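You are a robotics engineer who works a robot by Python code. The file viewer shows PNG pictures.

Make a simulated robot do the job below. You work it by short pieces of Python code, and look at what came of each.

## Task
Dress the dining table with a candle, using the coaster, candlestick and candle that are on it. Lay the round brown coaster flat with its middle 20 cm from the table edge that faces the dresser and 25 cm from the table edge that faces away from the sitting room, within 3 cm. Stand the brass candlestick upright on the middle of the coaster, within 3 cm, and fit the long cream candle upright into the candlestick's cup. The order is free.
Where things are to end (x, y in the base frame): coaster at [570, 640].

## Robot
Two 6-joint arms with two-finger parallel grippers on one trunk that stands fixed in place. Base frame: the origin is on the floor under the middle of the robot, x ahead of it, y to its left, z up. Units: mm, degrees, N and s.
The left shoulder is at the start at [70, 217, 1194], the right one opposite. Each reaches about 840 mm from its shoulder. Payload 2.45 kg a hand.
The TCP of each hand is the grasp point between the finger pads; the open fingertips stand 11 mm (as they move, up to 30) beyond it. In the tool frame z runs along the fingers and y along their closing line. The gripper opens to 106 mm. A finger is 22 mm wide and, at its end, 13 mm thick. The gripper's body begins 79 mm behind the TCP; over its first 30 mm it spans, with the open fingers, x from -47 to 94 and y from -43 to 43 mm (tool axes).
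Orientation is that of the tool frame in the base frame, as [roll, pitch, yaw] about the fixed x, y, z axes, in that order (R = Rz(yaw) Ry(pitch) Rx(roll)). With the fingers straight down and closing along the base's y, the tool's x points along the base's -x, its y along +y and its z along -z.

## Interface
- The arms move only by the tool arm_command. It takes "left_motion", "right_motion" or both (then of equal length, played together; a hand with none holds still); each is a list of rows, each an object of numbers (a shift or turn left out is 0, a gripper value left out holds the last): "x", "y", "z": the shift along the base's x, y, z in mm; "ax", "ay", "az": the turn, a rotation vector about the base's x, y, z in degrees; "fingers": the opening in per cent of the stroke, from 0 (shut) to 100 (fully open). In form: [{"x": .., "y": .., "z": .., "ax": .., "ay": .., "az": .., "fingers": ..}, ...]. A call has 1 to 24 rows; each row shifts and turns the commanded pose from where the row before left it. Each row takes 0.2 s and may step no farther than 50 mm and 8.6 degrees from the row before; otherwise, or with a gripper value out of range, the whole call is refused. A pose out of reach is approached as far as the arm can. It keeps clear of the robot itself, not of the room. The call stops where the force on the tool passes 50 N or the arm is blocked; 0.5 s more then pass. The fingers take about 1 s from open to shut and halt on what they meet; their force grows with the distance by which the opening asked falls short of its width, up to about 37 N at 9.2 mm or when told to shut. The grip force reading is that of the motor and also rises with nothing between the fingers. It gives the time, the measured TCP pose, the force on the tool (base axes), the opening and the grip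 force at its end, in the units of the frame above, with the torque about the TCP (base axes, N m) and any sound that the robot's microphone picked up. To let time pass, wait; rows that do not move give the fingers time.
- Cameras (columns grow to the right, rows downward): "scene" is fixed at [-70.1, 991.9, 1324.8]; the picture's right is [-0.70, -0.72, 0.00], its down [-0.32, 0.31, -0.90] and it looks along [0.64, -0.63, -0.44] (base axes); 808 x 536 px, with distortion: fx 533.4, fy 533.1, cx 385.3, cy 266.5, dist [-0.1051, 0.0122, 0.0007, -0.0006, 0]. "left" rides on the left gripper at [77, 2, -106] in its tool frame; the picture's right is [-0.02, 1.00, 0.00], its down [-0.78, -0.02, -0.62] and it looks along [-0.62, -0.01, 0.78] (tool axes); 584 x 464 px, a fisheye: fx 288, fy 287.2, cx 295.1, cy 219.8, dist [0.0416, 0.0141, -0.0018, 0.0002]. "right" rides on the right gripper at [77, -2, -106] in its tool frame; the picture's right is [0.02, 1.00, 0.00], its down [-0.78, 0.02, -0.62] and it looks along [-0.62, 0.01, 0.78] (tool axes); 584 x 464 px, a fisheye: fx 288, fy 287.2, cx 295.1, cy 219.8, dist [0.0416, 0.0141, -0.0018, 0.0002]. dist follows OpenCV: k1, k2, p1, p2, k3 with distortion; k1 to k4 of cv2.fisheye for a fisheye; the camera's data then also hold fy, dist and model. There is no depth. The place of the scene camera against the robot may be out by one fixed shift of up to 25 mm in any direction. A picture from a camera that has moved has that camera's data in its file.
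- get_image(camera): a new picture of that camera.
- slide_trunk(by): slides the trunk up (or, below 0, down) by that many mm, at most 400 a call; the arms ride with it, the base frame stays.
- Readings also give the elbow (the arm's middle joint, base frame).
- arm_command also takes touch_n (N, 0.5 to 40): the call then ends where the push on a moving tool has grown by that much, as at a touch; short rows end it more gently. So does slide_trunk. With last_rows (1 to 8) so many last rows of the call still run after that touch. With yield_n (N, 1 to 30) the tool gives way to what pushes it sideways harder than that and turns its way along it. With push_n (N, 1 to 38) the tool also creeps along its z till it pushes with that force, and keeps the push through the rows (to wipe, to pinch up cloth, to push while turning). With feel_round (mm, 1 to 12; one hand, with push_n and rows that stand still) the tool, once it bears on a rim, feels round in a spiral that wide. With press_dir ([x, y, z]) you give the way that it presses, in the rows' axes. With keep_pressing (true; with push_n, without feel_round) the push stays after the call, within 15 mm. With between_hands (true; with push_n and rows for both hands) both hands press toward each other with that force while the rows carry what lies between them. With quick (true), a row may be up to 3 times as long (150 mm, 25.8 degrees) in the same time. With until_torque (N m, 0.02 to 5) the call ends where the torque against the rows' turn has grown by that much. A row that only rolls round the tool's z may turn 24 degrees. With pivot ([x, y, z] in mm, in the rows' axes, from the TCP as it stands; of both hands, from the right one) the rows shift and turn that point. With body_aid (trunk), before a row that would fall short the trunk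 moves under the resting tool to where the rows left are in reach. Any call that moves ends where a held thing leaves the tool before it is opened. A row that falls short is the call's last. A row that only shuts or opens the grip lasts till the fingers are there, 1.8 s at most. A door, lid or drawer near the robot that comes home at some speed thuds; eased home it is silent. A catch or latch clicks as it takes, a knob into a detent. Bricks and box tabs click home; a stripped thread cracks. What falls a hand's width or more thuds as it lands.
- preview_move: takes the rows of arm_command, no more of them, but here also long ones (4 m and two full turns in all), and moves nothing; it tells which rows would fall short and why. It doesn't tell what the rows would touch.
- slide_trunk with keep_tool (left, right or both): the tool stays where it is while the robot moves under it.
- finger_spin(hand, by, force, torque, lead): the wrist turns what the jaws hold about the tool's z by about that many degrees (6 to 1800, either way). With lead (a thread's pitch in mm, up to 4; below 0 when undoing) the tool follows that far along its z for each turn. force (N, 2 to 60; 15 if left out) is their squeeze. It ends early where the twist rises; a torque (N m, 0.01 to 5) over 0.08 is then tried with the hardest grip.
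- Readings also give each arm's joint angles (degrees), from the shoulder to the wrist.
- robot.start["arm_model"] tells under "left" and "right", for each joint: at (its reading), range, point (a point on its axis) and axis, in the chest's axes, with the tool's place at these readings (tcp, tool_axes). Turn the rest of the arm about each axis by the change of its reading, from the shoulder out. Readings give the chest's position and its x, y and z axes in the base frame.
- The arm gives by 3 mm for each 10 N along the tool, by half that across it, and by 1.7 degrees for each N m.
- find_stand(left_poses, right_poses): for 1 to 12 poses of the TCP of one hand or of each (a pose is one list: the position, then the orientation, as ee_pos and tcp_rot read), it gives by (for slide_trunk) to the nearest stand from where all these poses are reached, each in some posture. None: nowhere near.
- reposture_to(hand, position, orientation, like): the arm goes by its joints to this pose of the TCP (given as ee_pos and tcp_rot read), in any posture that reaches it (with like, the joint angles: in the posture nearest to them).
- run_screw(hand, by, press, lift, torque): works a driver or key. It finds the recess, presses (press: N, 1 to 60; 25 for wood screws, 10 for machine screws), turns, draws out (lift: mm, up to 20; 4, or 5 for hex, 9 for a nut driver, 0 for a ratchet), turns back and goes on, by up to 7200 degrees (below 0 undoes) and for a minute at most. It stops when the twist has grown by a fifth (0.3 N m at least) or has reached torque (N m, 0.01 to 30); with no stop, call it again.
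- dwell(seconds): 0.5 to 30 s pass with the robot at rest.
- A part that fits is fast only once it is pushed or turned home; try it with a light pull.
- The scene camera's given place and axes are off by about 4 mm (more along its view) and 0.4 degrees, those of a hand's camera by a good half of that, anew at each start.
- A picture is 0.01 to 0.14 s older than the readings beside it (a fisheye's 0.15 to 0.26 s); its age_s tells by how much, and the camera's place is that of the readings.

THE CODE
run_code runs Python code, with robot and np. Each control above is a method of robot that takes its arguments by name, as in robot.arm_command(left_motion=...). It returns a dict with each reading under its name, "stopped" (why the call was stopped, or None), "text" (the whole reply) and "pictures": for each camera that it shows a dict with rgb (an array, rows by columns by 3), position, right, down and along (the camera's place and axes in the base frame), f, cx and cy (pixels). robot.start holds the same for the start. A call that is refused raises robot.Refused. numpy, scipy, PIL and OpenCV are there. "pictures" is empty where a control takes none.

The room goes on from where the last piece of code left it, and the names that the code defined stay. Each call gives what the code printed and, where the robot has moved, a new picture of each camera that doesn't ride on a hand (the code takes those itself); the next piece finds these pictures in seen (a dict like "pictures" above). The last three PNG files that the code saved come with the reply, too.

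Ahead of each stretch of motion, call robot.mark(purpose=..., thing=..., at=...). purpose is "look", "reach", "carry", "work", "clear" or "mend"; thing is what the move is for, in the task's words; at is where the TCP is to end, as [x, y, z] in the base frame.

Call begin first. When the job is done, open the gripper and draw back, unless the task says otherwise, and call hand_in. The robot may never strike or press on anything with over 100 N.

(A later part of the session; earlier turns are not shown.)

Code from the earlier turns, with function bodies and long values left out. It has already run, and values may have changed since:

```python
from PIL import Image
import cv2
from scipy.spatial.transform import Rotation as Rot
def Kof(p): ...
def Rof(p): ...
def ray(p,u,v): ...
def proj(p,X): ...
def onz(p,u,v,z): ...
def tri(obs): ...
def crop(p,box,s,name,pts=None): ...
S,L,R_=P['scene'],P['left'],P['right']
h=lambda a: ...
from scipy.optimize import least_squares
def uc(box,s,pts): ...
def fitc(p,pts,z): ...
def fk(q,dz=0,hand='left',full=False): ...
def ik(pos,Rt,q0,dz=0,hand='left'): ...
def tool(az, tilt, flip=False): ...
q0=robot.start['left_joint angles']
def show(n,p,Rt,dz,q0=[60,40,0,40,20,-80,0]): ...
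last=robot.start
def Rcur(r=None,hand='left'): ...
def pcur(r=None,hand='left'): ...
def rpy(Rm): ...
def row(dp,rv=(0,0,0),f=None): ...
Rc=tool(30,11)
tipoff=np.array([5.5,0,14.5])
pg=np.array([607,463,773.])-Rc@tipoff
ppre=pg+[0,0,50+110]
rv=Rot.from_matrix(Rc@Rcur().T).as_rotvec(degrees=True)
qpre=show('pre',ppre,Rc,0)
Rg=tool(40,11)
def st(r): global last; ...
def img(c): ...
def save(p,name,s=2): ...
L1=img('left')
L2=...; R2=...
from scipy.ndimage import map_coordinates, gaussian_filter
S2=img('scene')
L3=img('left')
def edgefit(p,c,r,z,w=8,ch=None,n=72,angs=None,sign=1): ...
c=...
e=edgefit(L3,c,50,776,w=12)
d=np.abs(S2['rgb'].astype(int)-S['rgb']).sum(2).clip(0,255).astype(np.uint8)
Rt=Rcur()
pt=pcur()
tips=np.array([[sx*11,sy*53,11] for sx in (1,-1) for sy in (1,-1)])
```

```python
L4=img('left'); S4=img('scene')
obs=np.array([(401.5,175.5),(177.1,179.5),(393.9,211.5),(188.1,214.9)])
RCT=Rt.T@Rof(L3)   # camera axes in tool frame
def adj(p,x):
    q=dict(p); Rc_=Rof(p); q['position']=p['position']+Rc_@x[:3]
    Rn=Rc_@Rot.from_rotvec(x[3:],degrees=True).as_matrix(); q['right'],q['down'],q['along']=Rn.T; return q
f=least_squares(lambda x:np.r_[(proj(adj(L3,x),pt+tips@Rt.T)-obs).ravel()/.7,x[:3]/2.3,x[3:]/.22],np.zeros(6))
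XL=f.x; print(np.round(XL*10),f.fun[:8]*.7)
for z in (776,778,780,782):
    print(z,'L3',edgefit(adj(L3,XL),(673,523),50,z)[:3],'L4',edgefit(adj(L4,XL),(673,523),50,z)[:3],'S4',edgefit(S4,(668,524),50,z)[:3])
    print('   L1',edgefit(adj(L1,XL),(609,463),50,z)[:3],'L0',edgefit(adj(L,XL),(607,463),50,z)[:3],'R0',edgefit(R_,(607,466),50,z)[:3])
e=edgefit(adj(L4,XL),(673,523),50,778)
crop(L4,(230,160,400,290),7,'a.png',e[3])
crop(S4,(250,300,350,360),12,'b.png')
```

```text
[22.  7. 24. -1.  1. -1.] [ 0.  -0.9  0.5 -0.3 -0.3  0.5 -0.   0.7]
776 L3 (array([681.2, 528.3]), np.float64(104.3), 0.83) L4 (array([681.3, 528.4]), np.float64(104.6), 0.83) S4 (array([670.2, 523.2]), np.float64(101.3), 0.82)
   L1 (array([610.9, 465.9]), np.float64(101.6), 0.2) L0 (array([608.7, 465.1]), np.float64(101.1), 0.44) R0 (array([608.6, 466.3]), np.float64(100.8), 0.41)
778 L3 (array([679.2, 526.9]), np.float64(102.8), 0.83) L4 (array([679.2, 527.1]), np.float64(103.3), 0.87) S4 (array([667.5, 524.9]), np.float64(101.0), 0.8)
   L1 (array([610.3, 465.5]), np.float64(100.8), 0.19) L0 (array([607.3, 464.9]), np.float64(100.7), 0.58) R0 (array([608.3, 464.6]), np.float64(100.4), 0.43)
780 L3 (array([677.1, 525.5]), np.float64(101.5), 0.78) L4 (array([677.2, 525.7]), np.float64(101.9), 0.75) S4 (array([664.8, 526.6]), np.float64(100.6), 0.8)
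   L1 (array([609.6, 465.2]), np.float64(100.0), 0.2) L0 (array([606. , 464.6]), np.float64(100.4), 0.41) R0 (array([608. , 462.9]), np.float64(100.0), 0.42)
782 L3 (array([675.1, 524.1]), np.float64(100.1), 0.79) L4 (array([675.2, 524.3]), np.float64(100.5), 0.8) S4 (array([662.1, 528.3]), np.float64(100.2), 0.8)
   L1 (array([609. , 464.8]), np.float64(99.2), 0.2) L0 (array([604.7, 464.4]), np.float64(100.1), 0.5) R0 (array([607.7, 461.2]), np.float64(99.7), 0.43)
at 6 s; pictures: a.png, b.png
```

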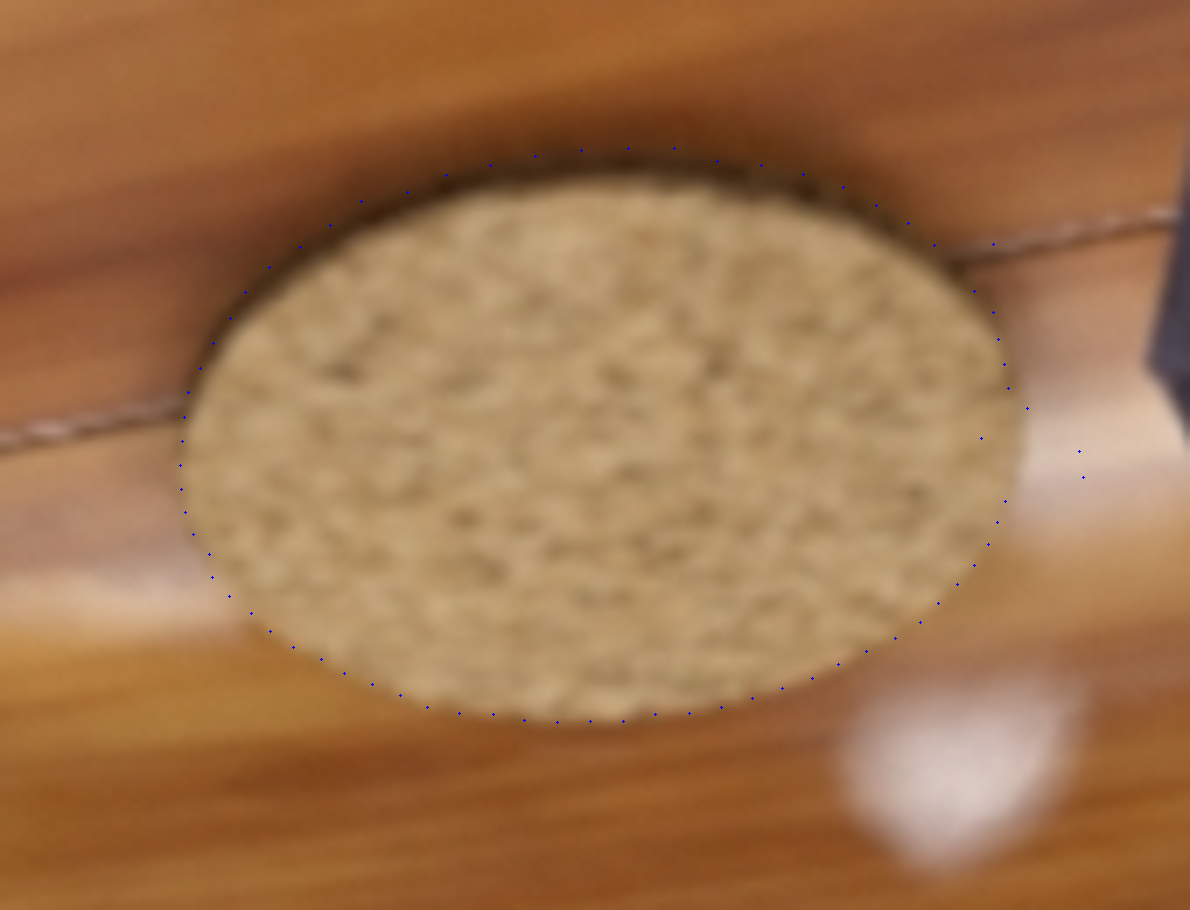

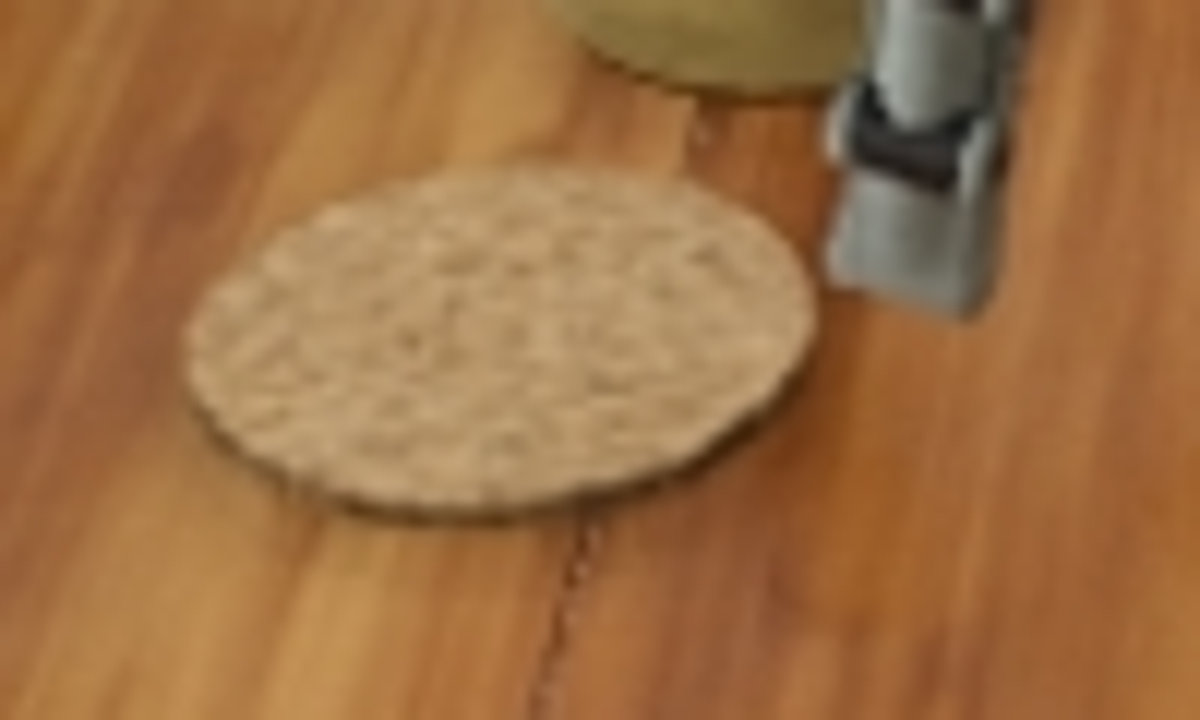

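```python
A4=adj(L4,XL)
top=uc((230,160),7,[(186,460),(235,330),(350,238),(480,193),(620,177),(760,193),(900,243),(990,325),(1022,430),(985,545),(870,650),(720,706),(570,722),(400,697),(260,620)])
for z in (777,779,781): print(z,fitc(A4,top,z))
cc,dd,_=fitc(A4,top,779)
(u,v),=uc((230,160),7,[(620,152)])
for z in (772,774,775,776): print(z,2*np.linalg.norm(onz(A4,u,v,z)[:2]-cc))
for t in (16,17,18,19,20):
    Rc=tool(28,t); pg=np.array([*cc,775.5])-Rc@np.array([8.5,0,14.5]); show(f'{t} {pg}',pg,Rc,-109)
    rv=Rot.from_matrix(Rc@Rcur().T).as_rotvec(degrees=True)
    print(robot.preview_move(left_motion=[row(pg+[0,0,20]-pcur(),rv),row([0,0,-20])])['text'])
b1=[(h(a),h(b)) for a,b in [(324,295),(345,255),(390,240),(440,257),(475,305),(462,347),(420,365),(340,338)]]
for z in (775,777,779): print(fitc(adj(L1,XL),b1,z))
print(tri([(adj(L,XL),h(619),h(537)),(R_,h(1012),h(358)),(R2,h(1082),h(429))]))
```

```text
777 (array([681.8, 528.4]), np.float64(101.4), np.float64(1.0))
779 (array([679.8, 527. ]), np.float64(100.0), np.float64(1.0))
781 (array([677.7, 525.6]), np.float64(98.7), np.float64(1.0))
772 94.80221166514718
774 98.35245125005197
775 100.12814424904516
776 101.90419275198475
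16 [683.5 529.  791.8] [ 75.   26.7   0.   10.9   6.2 -70.5   1.9] 9.0 elbow [ 334.8  351.2 1044.1] wrist [ 621.   496.  1000.4]
left hand would fall short: row 1, 2 (row 1: the arm is stretched; short by 9.0 mm and 0.0 degrees; no clear posture reaches the last pose from here; it does with the tool turned by [14.0, -27.0, 0.0] degrees about the base axes; with body_aid the robot looks for a place from which the rows are in reach)
17 [683.2 528.8 791.9] [ 74.9  26.7   0.   10.9   6.2 -69.7   1.9] 5.9 elbow [ 334.7  351.1 1043.7] wrist [620.9 495.9 999.4]
left hand would fall short: row 1, 2 (row 1: the arm is stretched; short by 5.0 mm and 0.0 degrees; the last pose is in reach with the trunk moved by -50.0 mm; with body_aid the robot looks for a place from which the rows are in reach)
18 [683.  528.7 791.9] [ 74.7  26.7   0.   10.9   6.2 -68.9   1.9] 2.8 elbow [ 334.7  351.  1043.1] wrist [620.8 495.7 998.3]
every row is in reach
19 [682.7 528.6 792. ] [ 72.3  26.8   0.   14.8   7.1 -70.    2.3] 0.0 elbow [ 332.5  351.5 1032.2] wrist [620.4 495.4 997.2]
every row is in reach
20 [682.5 528.4 792. ] [ 66.9  27.2   0.   23.9   9.2 -73.1   3.4] 0.0 elbow [ 325.4  353.4 1007.7] wrist [616.9 493.6 996. ]
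every row is in reach
(array([746.3, 416.4]), np.float64(90.2), np.float64(1.7))
(array([744.7, 416.5]), np.float64(89.5), np.float64(1.6))
(array([743. , 416.5]), np.float64(88.8), np.float64(1.6))
(array([741.8, 416.4, 903.5]), [np.float64(0.2), np.float64(1.1), np.float64(1.0)])
at 6 s; pictures: scene
```

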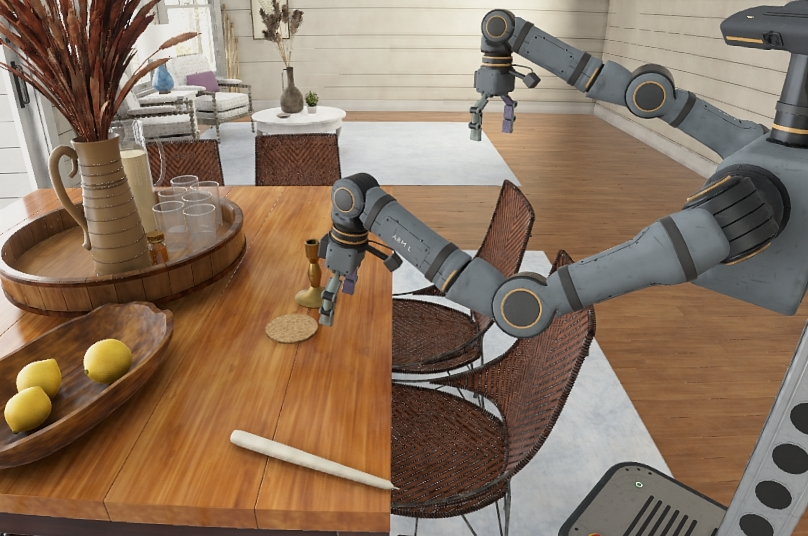

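```python
from scipy.spatial.transform import Slerp
from scipy.special import comb
def plan(p1,R1=None,ctrl=(),f=None,v=38,w=7.0,n=None,fspan=(0,1),rspan=(0,1),p0=None,R0=None,f0=None):
    p0=pcur() if p0 is None else np.array(p0,float); R0=Rcur() if R0 is None else R0; R1=R0 if R1 is None else R1
    C=np.array([p0,*ctrl,p1],float); k=len(C)-1
    B=lambda s: sum(comb(k,i)*s**i*(1-s)**(k-i)*C[i] for i in range(k+1))
    rv=Rot.from_matrix(R1@R0.T).as_rotvec(degrees=True)
    f0=last['left_width']/1.06 if f0 is None else f0
    ss=np.linspace(0,1,401); PP=np.array([B(s) for s in ss]); RR=np.clip((ss-rspan[0])/(rspan[1]-rspan[0]),0,1)
    cost=np.r_[0,np.cumsum(np.maximum(np.linalg.norm(np.diff(PP,axis=0),axis=1)/v,np.diff(RR)*np.linalg.norm(rv)/w)+1e-9)]
    N=n or max(2,int(np.ceil(cost[-1]+1.7)))
    wt=np.ones(N)
    if N>=5: wt[[0,-1]]=.35; wt[[1,-2]]=.8
    elif N>=3: wt[[0,-1]]=.6
    sN=np.interp(np.r_[0,np.cumsum(wt)]/wt.sum()*cost[-1],cost,ss)
    rows=[];poses=[]
    for a,b in zip(sN[:-1],sN[1:]):
        ra,rb=np.interp([a,b],ss,RR)
        ff=None if f is None else float(np.clip(f0+(f-f0)*np.clip((b-fspan[0])/(fspan[1]-fspan[0]),0,1),0,100))
        rows.append(row(B(b)-B(a),rv*(rb-ra),ff)); poses.append((B(b),Rot.from_rotvec(rv*rb,degrees=True).as_matrix()@R0))
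    return rows,poses
Rc=tool(28,19.3); pg=np.array([*cc,776])-Rc@np.array([8.5,0,14.5]); print(pg)
robot.mark(purpose='reach',thing='round brown coaster',at=pg.round().tolist())
rows,_=plan(pg+[0,0,9],Rc,ctrl=[pg+[-5,-3,42]],v=28,w=3,rspan=(0,.7))
st(robot.arm_command(left_motion=rows))
L5=img('left'); save(L5,'a.png'); S5=img('scene'); crop(S5,(230,240,370,370),8,'b.png')
crop(L5,(150,80,440,280),5,'c.png')
```

```text
[682.6 528.5 792.5]
stopped None t 9.0 pos [682.2, 526.9, 801.6] rot [179.9, 19.3, -152.4] F [0.1, -0.1, -0.5] T [-0.02, 0.0, -0.01] w 106.0 g 0.2 q [64.9, 27.6, 0.0, 28.5, 10.1, -76.4, 3.5]
  > left joints allow a turn about the tool's z of: [170.0, -160.0]
at 9 s; pictures: scene, a.png, b.png, c.png
```

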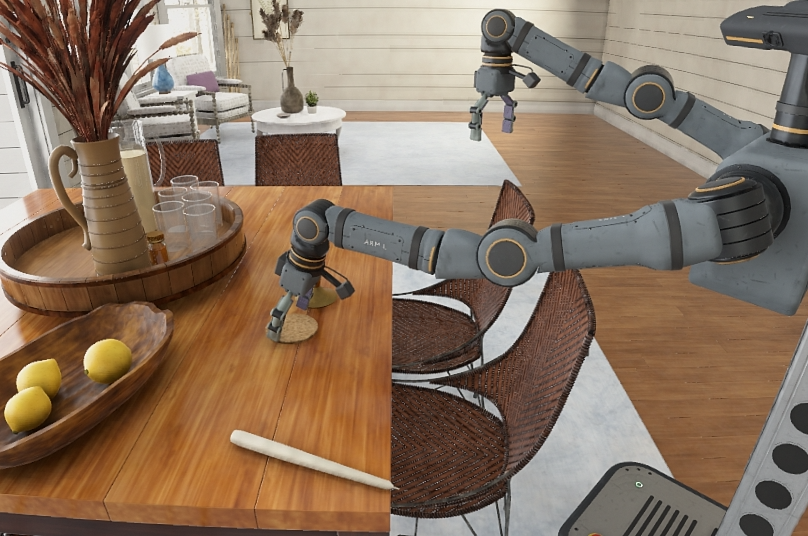

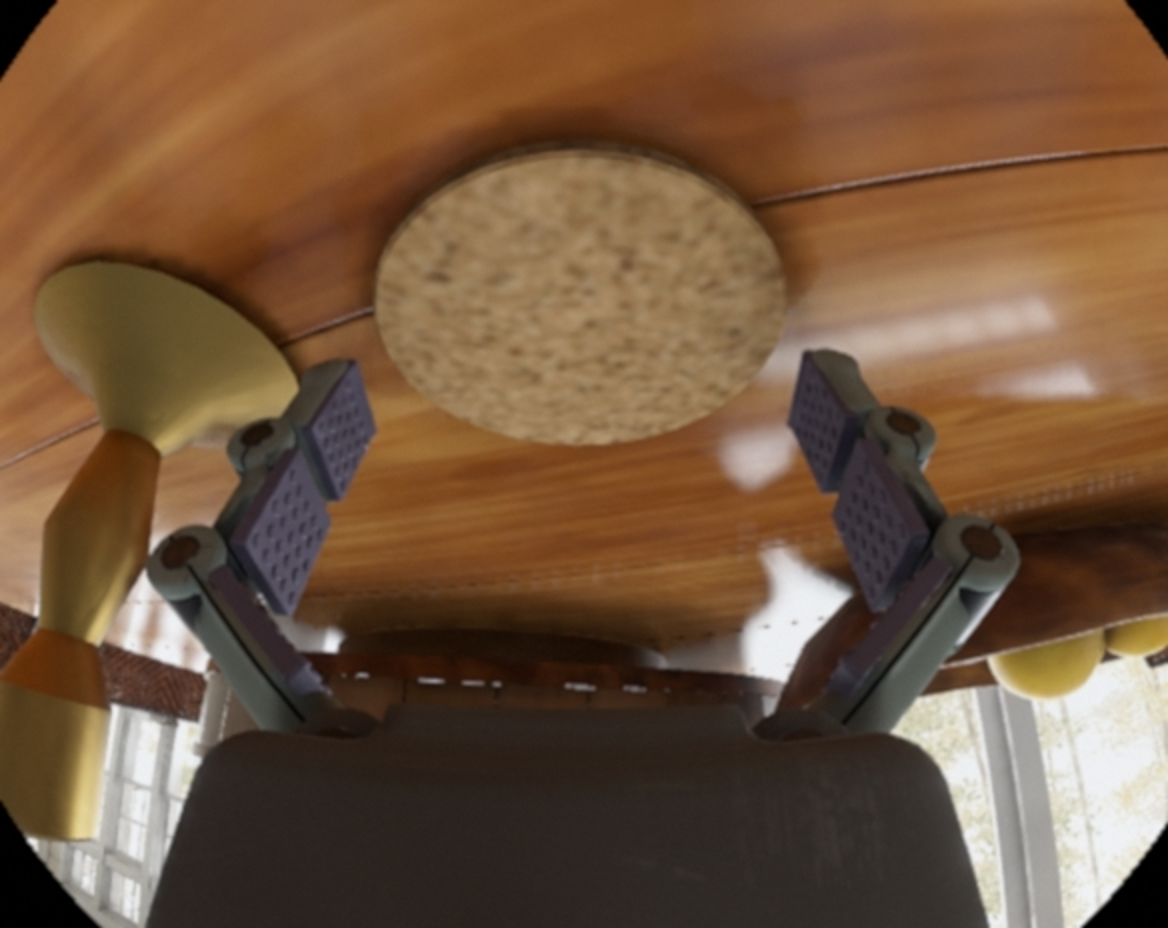

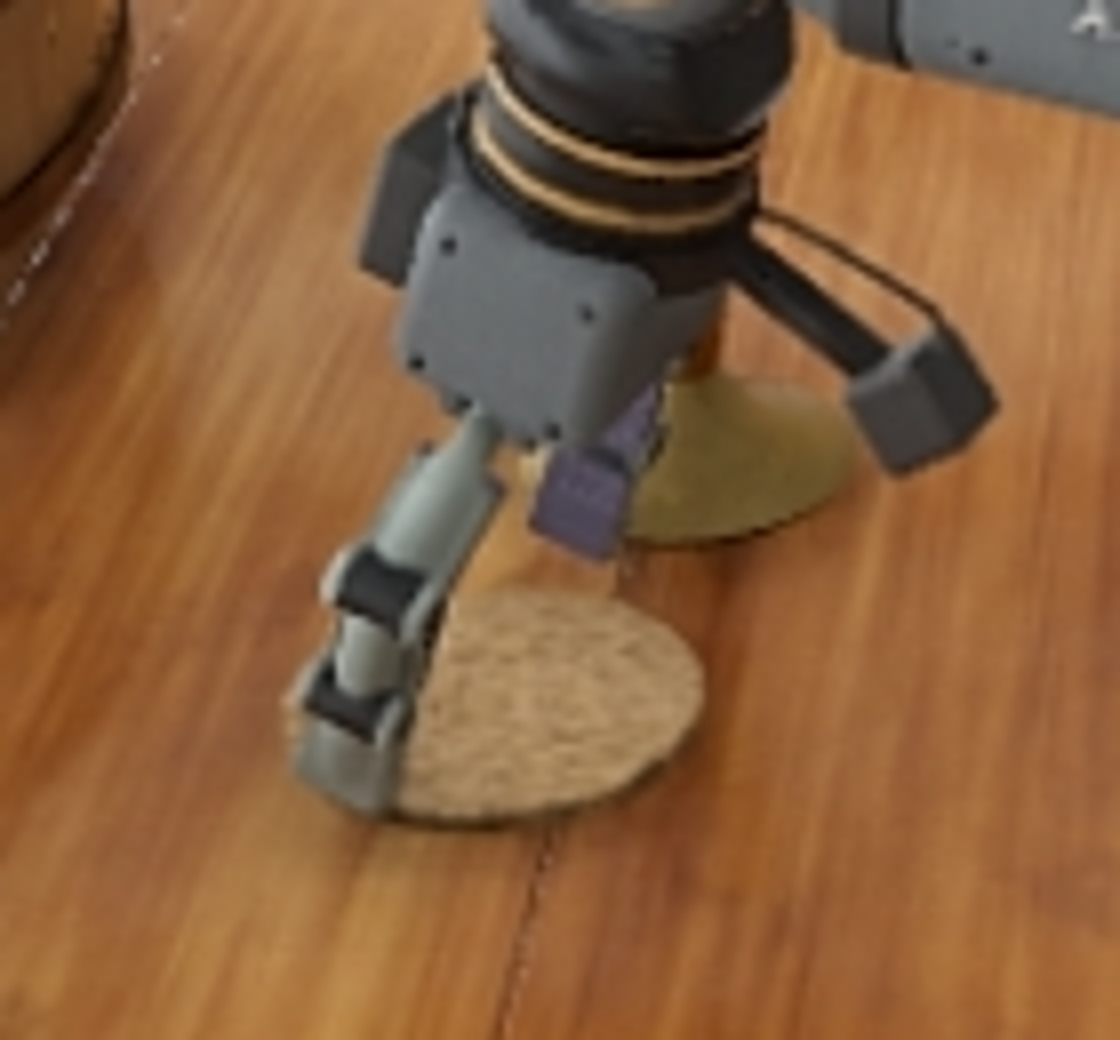

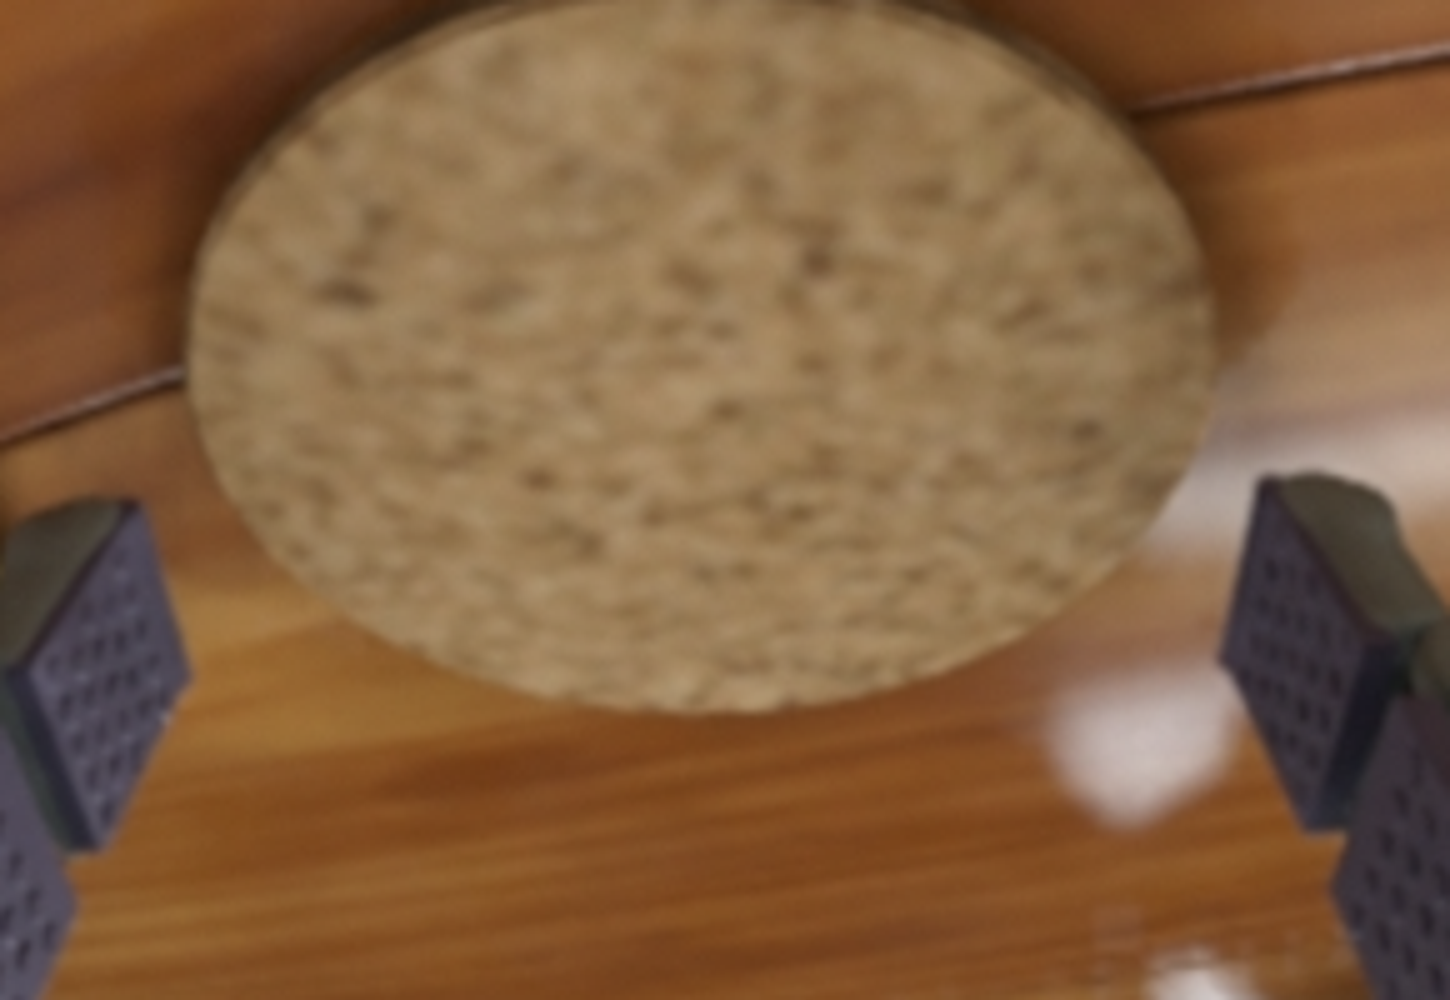

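```python
A5=adj(L5,XL)
t5=uc((150,80),5,[(188,360),(215,235),(310,115),(450,30),(980,30),(1110,125),(1190,240),(1216,360),(1180,490),(1090,590),(930,678),(700,714),(500,685),(330,600),(225,480)])+[(h(585),h(151))]
for z in (775,777,779,781): print(z,fitc(A5,t5,z),fitc(A4,top,z))
for a,b in [((345,372),(348,292)),((718,362),(817,260)),((917,493),(1084,430)),((465,519),(538,479))]:
    print(tri([(A4,*uc((230,160),7,[a])[0]),(A5,*uc((150,80),5,[b])[0])]))
print(pcur()+tips@Rcur().T)
```

```text
775 (array([684. , 528.3]), np.float64(103.8), np.float64(0.9)) (array([683.9, 529.9]), np.float64(102.7), np.float64(1.0))
777 (array([682. , 527.4]), np.float64(101.7), np.float64(0.9)) (array([681.8, 528.4]), np.float64(101.4), np.float64(1.0))
779 (array([680. , 526.5]), np.float64(99.6), np.float64(0.8)) (array([679.8, 527. ]), np.float64(100.0), np.float64(1.0))
781 (array([678.1, 525.5]), np.float64(97.5), np.float64(0.8)) (array([677.7, 525.6]), np.float64(98.7), np.float64(1.0))
(array([672.8, 489.5, 781.8]), [np.float64(0.1), np.float64(0.1)])
(array([653.5, 524.5, 780.5]), [np.float64(0.5), np.float64(0.5)])
(array([657.2, 554.7, 784.3]), [np.float64(0.5), np.float64(0.5)])
(array([687.5, 512.5, 783.1]), [np.float64(0.1), np.float64(0.1)])
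[[651.6 570.7 787.7]
 [700.8 476.8 787.5]
 [670.  580.4 794.9]
 [719.2 486.5 794.8]]
at 9 s; pictures: none, as the robot has not moved
```

```python
rows=[row([0,0.8,-4]),row([0,0,-4])]+[row([0,0,-1.5]) for i in range(6)]
st(robot.arm_command(left_motion=rows,touch_n=2.5))
print(pcur()+tips@Rcur().T)
L6=img('left'); crop(L6,(150,70,440,280),5,'a.png'); S6=img('scene'); crop(S6,(250,280,340,360),10,'b.png')
```

```text
stopped stopped in row 7 (left hand): the force on the tool changed by as much as was asked; the commanded pose now lies on the row's line, as far along as the tool got t 11.0 pos [682.1, 528.8, 788.0] rot [179.9, 19.2, -152.4] F [-0.3, 0.7, 1.3] T [-0.03, 0.0, -0.04] w 106.0 g 0.0 q [66.5, 27.3, 0.0, 23.8, 9.6, -73.2, 2.9]
  > left joints allow a turn about the tool's z of: [170.0, -170.0]
  > stopped in row 7 (left hand): the force on the tool changed by as much as was asked; the commanded pose now lies on the row's line, as far along as the tool got
[[651.5 572.6 774.1]
 [700.7 478.7 773.9]
 [669.9 582.3 781.3]
 [719.1 488.4 781.1]]
at 11 s; pictures: scene, a.png, b.png
```

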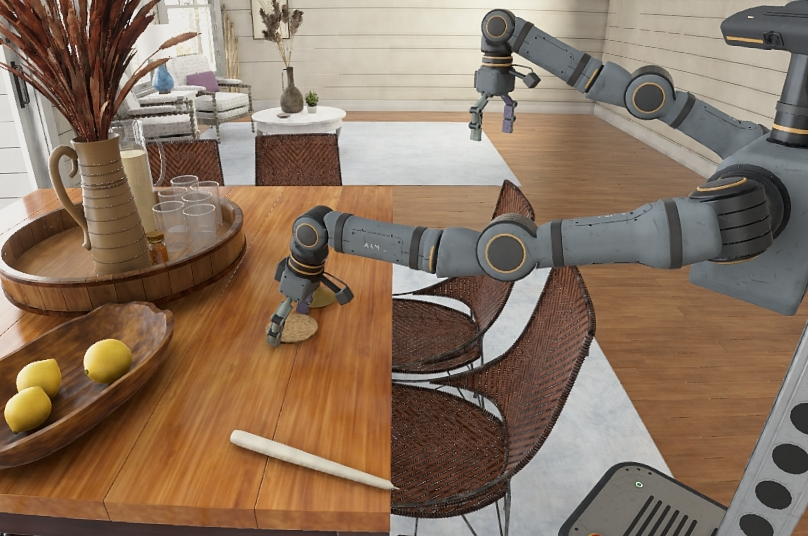

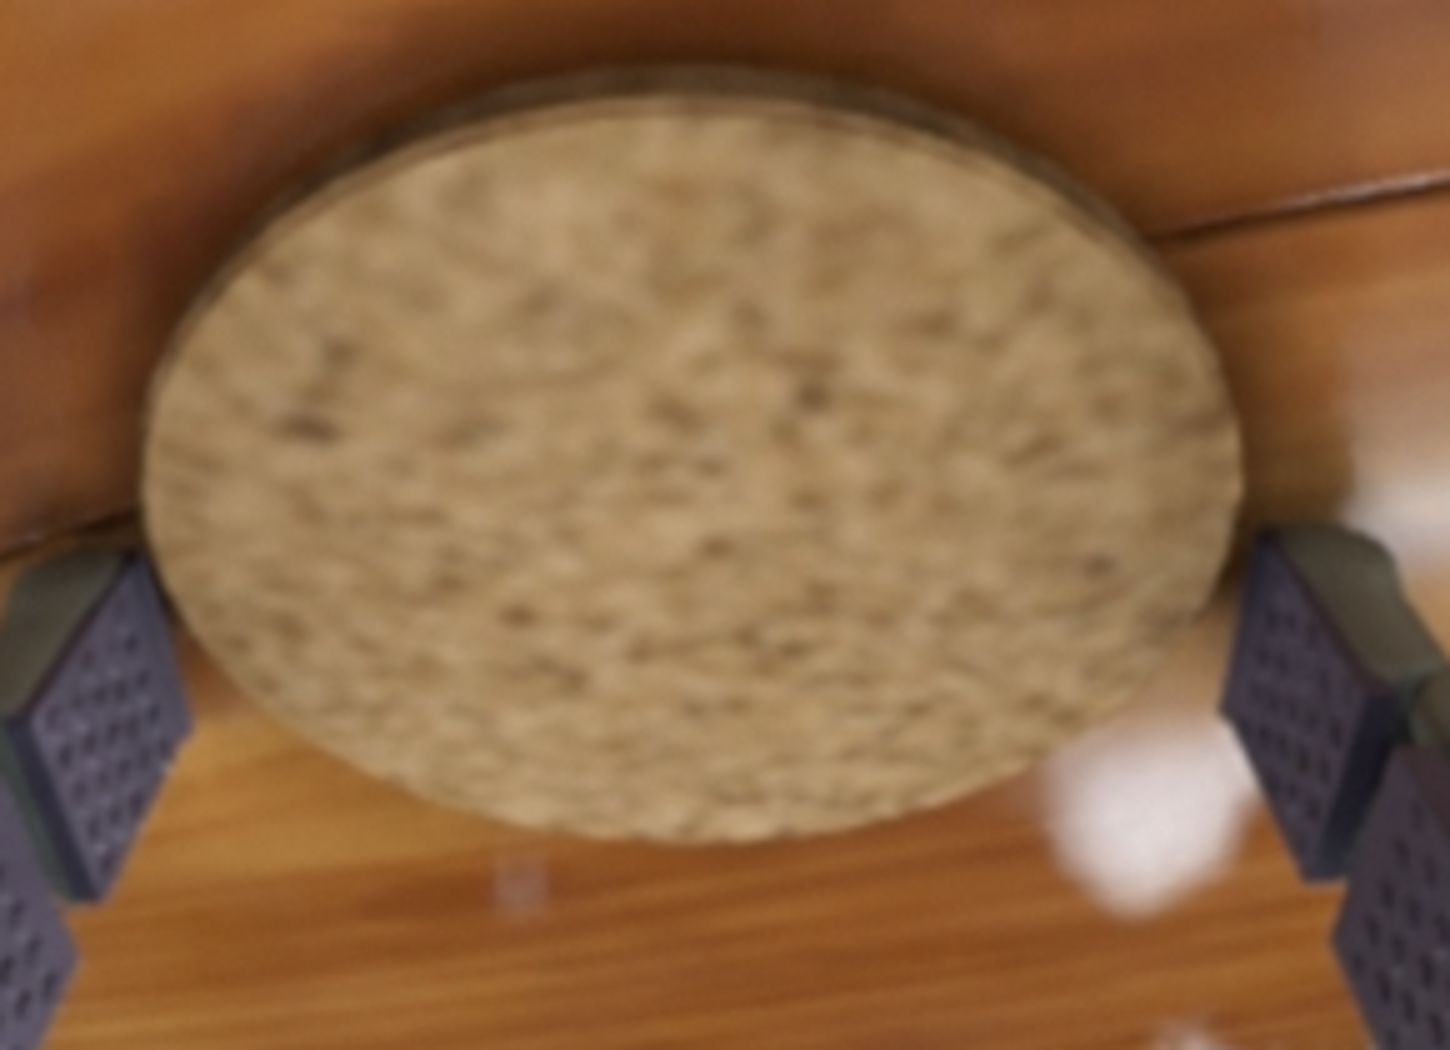

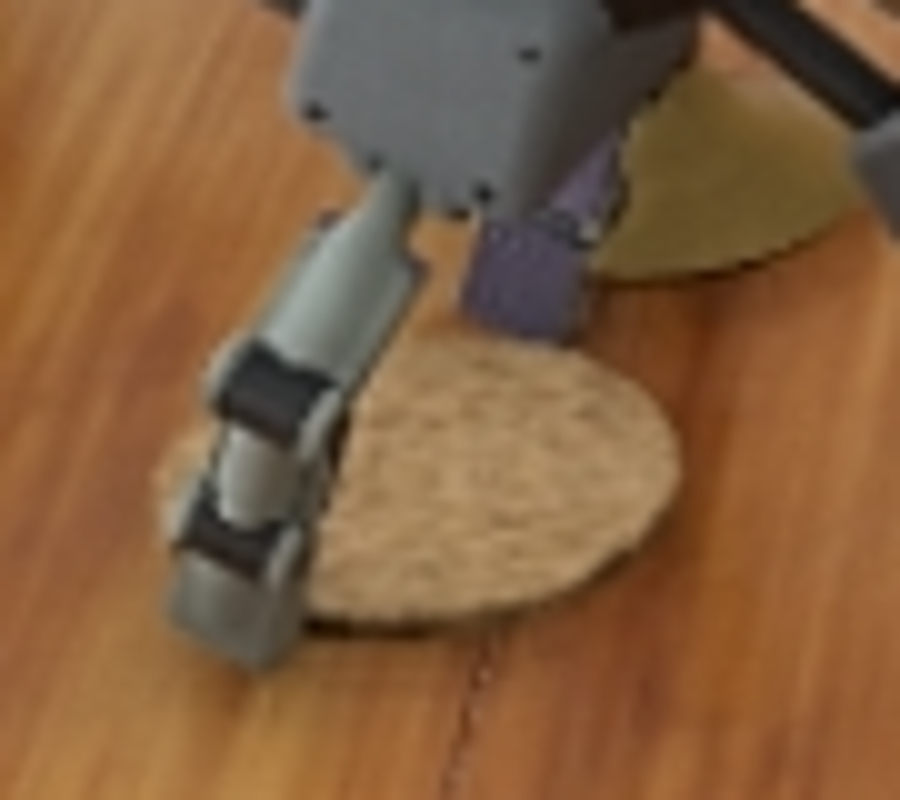

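```python
st(robot.arm_command(left_motion=[row([0,0,1.6],f=95),row([0,0,1.4],f=89),row([0,0,0],f=89)]))
L7=img('left'); crop(L7,(150,70,440,280),5,'a.png'); S7=img('scene'); crop(S7,(250,280,340,360),10,'b.png')
```

```text
stopped None t 12.0 pos [682.6, 529.7, 791.7] rot [180.0, 19.5, -152.5] F [-0.8, -1.4, 3.7] T [-0.01, 0.0, 0.03] w 100.0 g 18.2 q [65.8, 27.5, 0.0, 25.5, 10.0, -74.1, 2.9]
  > left joints allow a turn about the tool's z of: [170.0, -170.0]
at 12 s; pictures: scene, a.png, b.png
```

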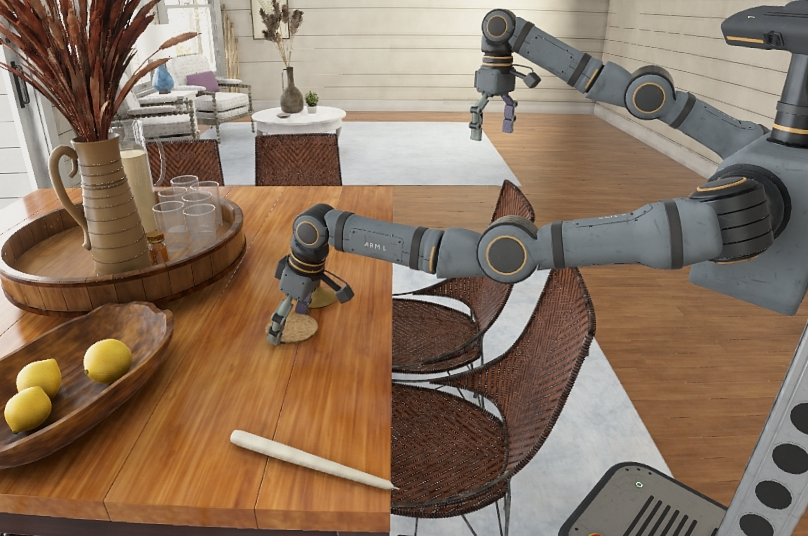

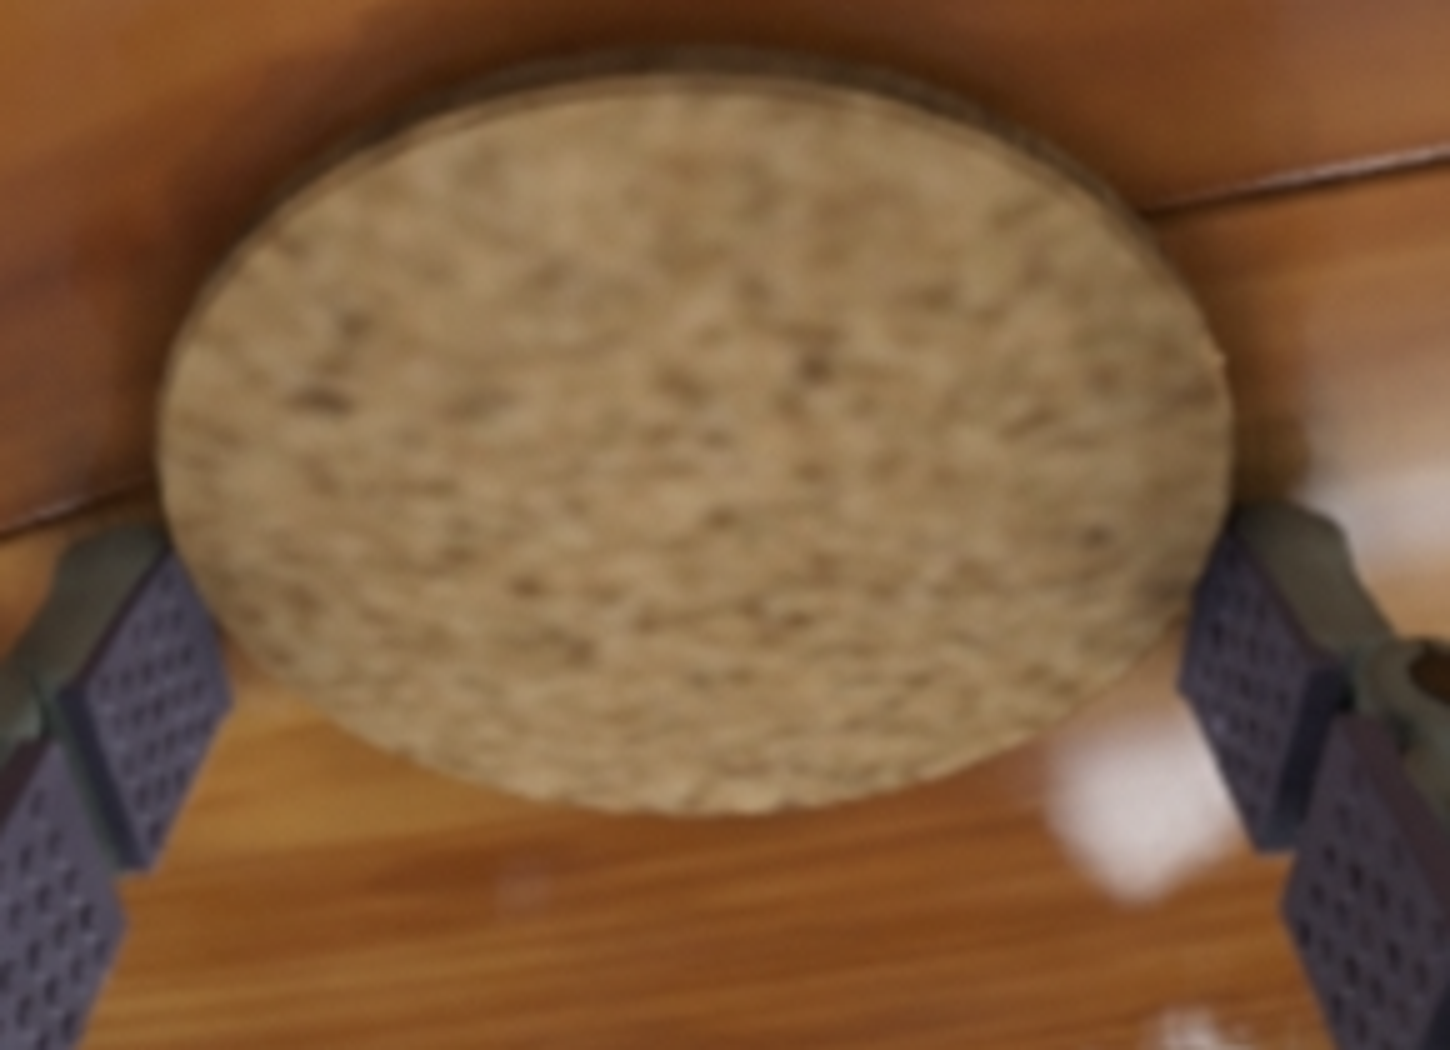

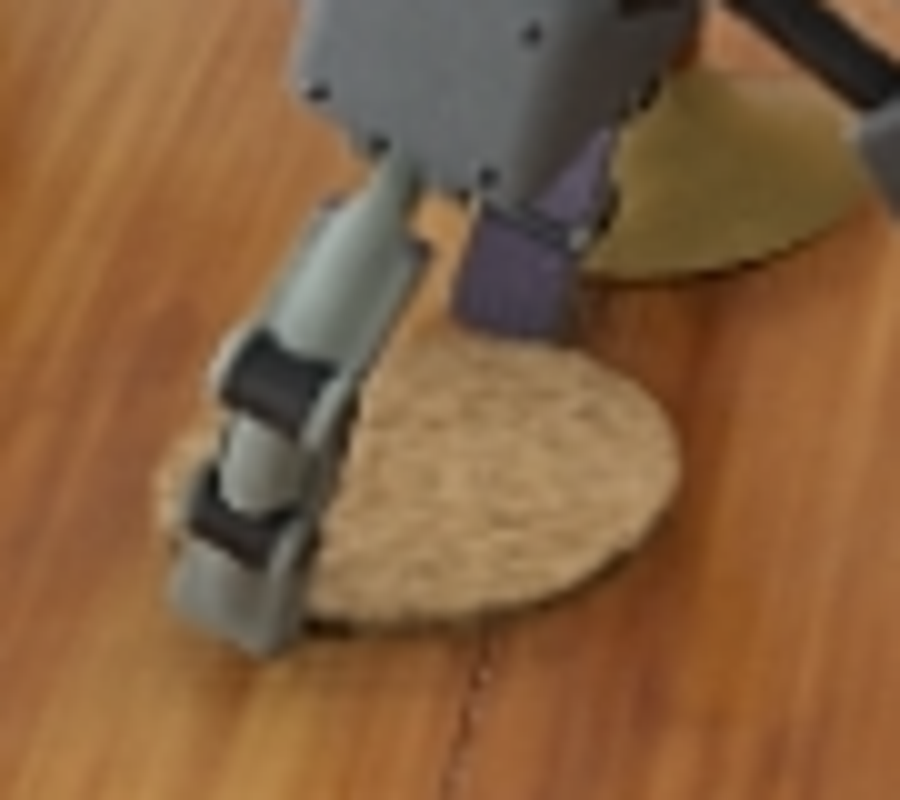

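```python
pgr=pcur(); pgoal=pgr+[569.5-679.5,640-526.7,0]
robot.mark(purpose='carry',thing='round brown coaster',at=pgoal.round().tolist())
rows,_=plan(pgoal+[0,0,6],None,ctrl=[pgr+[-2,2,34],pgoal+[2,-2,34]],v=24)
st(robot.arm_command(left_motion=rows))
L8=img('left'); save(L8,'a.png'); S8=img('scene'); crop(S8,(210,310,330,420),8,'b.png')
```

```text
stopped None t 15.0 pos [572.5, 641.9, 797.4] rot [180.0, 19.4, -152.5] F [0.7, 0.6, 0.0] T [0.02, 0.02, -0.02] w 100.0 g 18.1 q [44.7, 46.9, 0.0, 48.3, 32.7, -82.1, -2.2]
  > left joints allow a turn about the tool's z of: [170.0, -170.0]
at 15 s; pictures: scene, a.png, b.png
```

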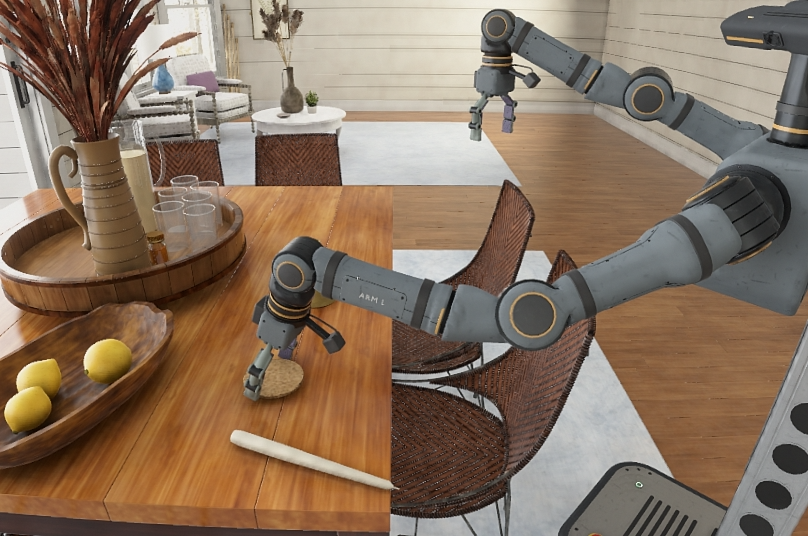

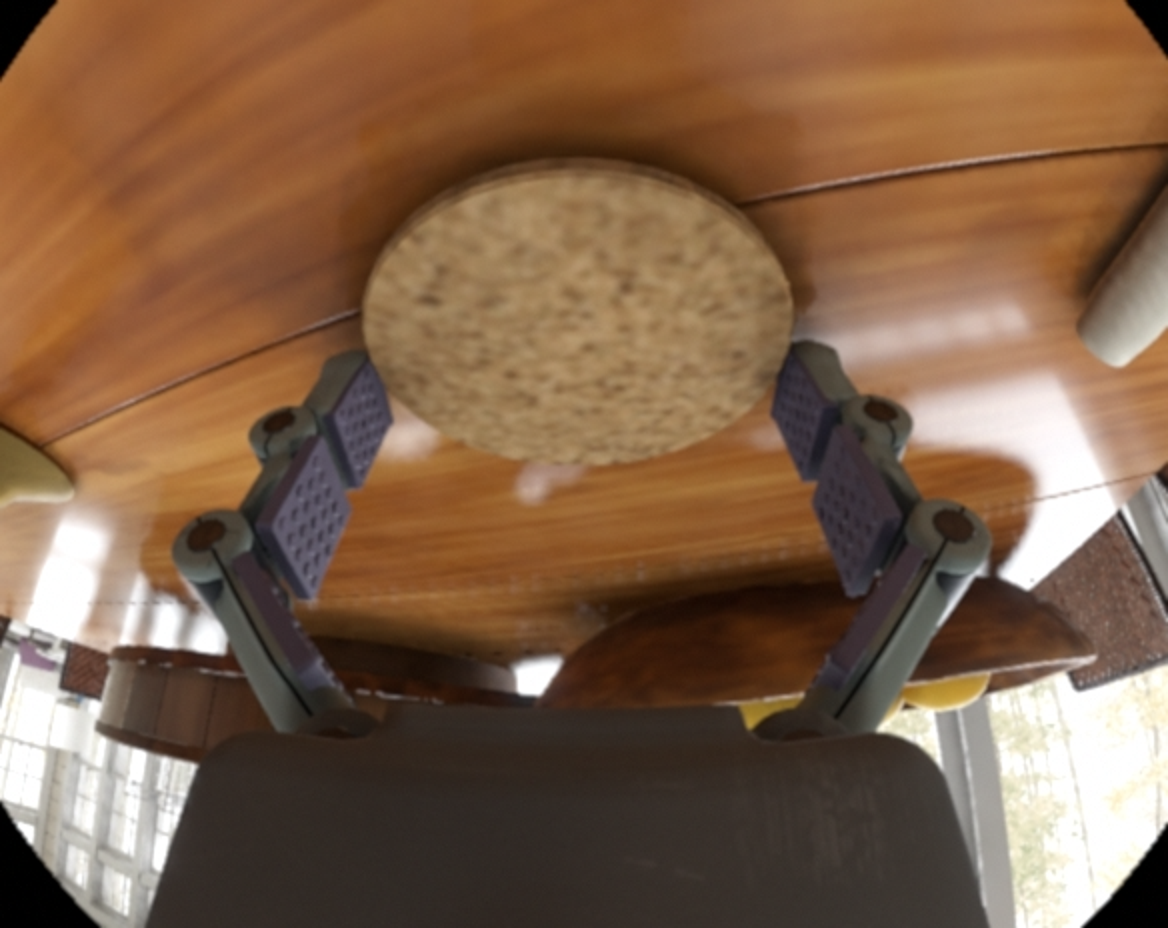

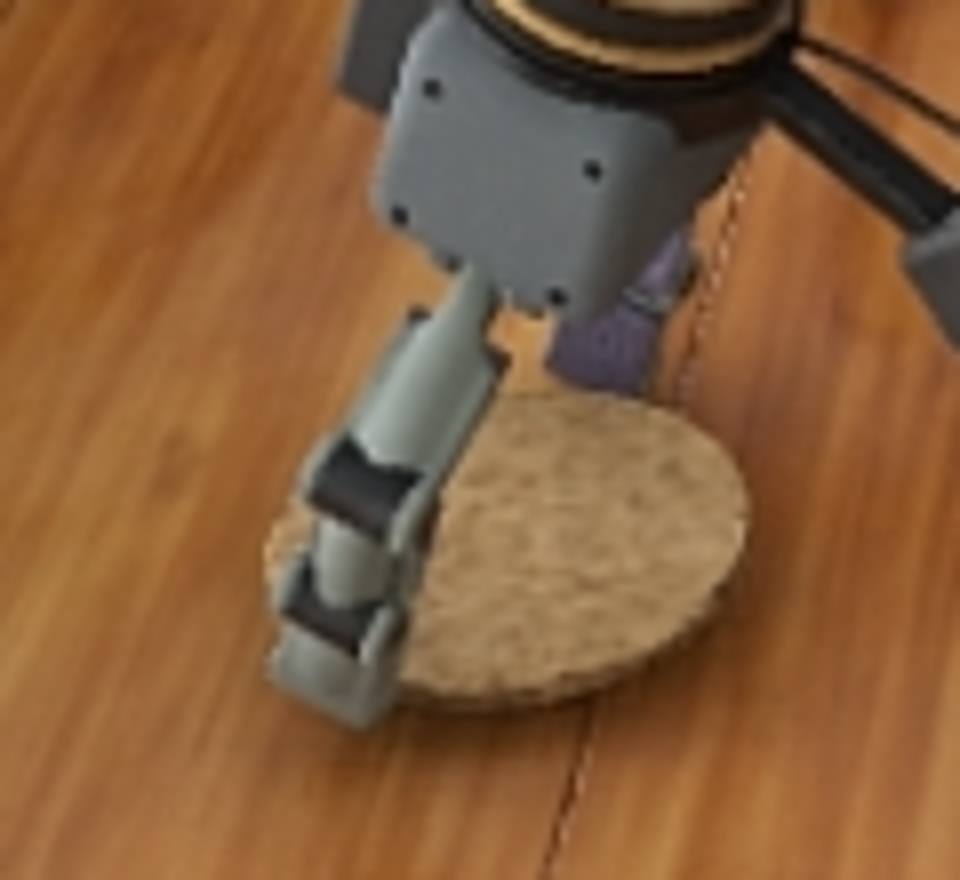

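```python
st(robot.arm_command(left_motion=[row([0,0.5,-2.5]),row([0,0,-2]),row([0,0,-1.2]),row([0,0,-1])],touch_n=2.5))
robot.mark(purpose='clear',thing='round brown coaster',at=pcur().round().tolist())
st(robot.arm_command(left_motion=[row([0,0,0],f=100)]))
L9=img('left'); save(L9,'a.png')
# candlestick profile from the side view taken earlier
ax=np.array([743,416.5])
def zat(p,u,v,ax):
    o,d=ray(p,u,v); s=((ax-o[:2])@d[:2])/(d[:2]@d[:2]); X=o+s*d; n=np.array([-d[1],d[0]]);n/=np.linalg.norm(n); return round(X[2],1),round(float((X[:2]-ax)@n),1)
for n,(a,b) in dict(cuptopR=(95,838),cupbotR=(108,710),neckR=(98,645),neckL=(38,628),bulgeL=(44,525),bulgeR=(150,545),lowL=(106,432),lowR=(160,457)).items(): print(n,zat(A5,h(a),h(b),ax))
```

```text
stopped stopped in row 4 (left hand): the force on the tool changed by as much as was asked; the commanded pose now lies on the row's line, as far along as the tool got t 16.6 pos [571.9, 642.3, 791.8] rot [180.0, 19.5, -152.5] F [-0.1, 0.4, 1.1] T [-0.01, -0.02, 0.03] w 100.0 g 17.6 q [44.4, 46.7, 0.0, 47.9, 32.8, -81.4, -2.3]
  > left joints allow a turn about the tool's z of: [170.0, -170.0]
  > stopped in row 4 (left hand): the force on the tool changed by as much as was asked; the commanded pose now lies on the row's line, as far along as the tool got
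stopped None t 17.1 pos [573.0, 643.0, 790.9] rot [180.0, 19.2, -152.5] F [-0.1, 0.4, 0.2] T [0.0, 0.02, -0.02] w 106.0 g 0.0 q [44.9, 46.5, 0.0, 47.1, 32.5, -81.3, -2.7]
  > left joints allow a turn about the tool's z of: [170.0, -170.0]
cuptopR (np.float64(905.5), 17.7)
cupbotR (np.float64(874.1), 15.8)
neckR (np.float64(859.1), 9.7)
neckL (np.float64(859.6), -5.9)
bulgeL (np.float64(834.9), -12.7)
bulgeR (np.float64(829.8), 15.8)
lowL (np.float64(804.2), -6.8)
lowR (np.float64(804.5), 10.3)
at 17 s; pictures: scene, a.png
```

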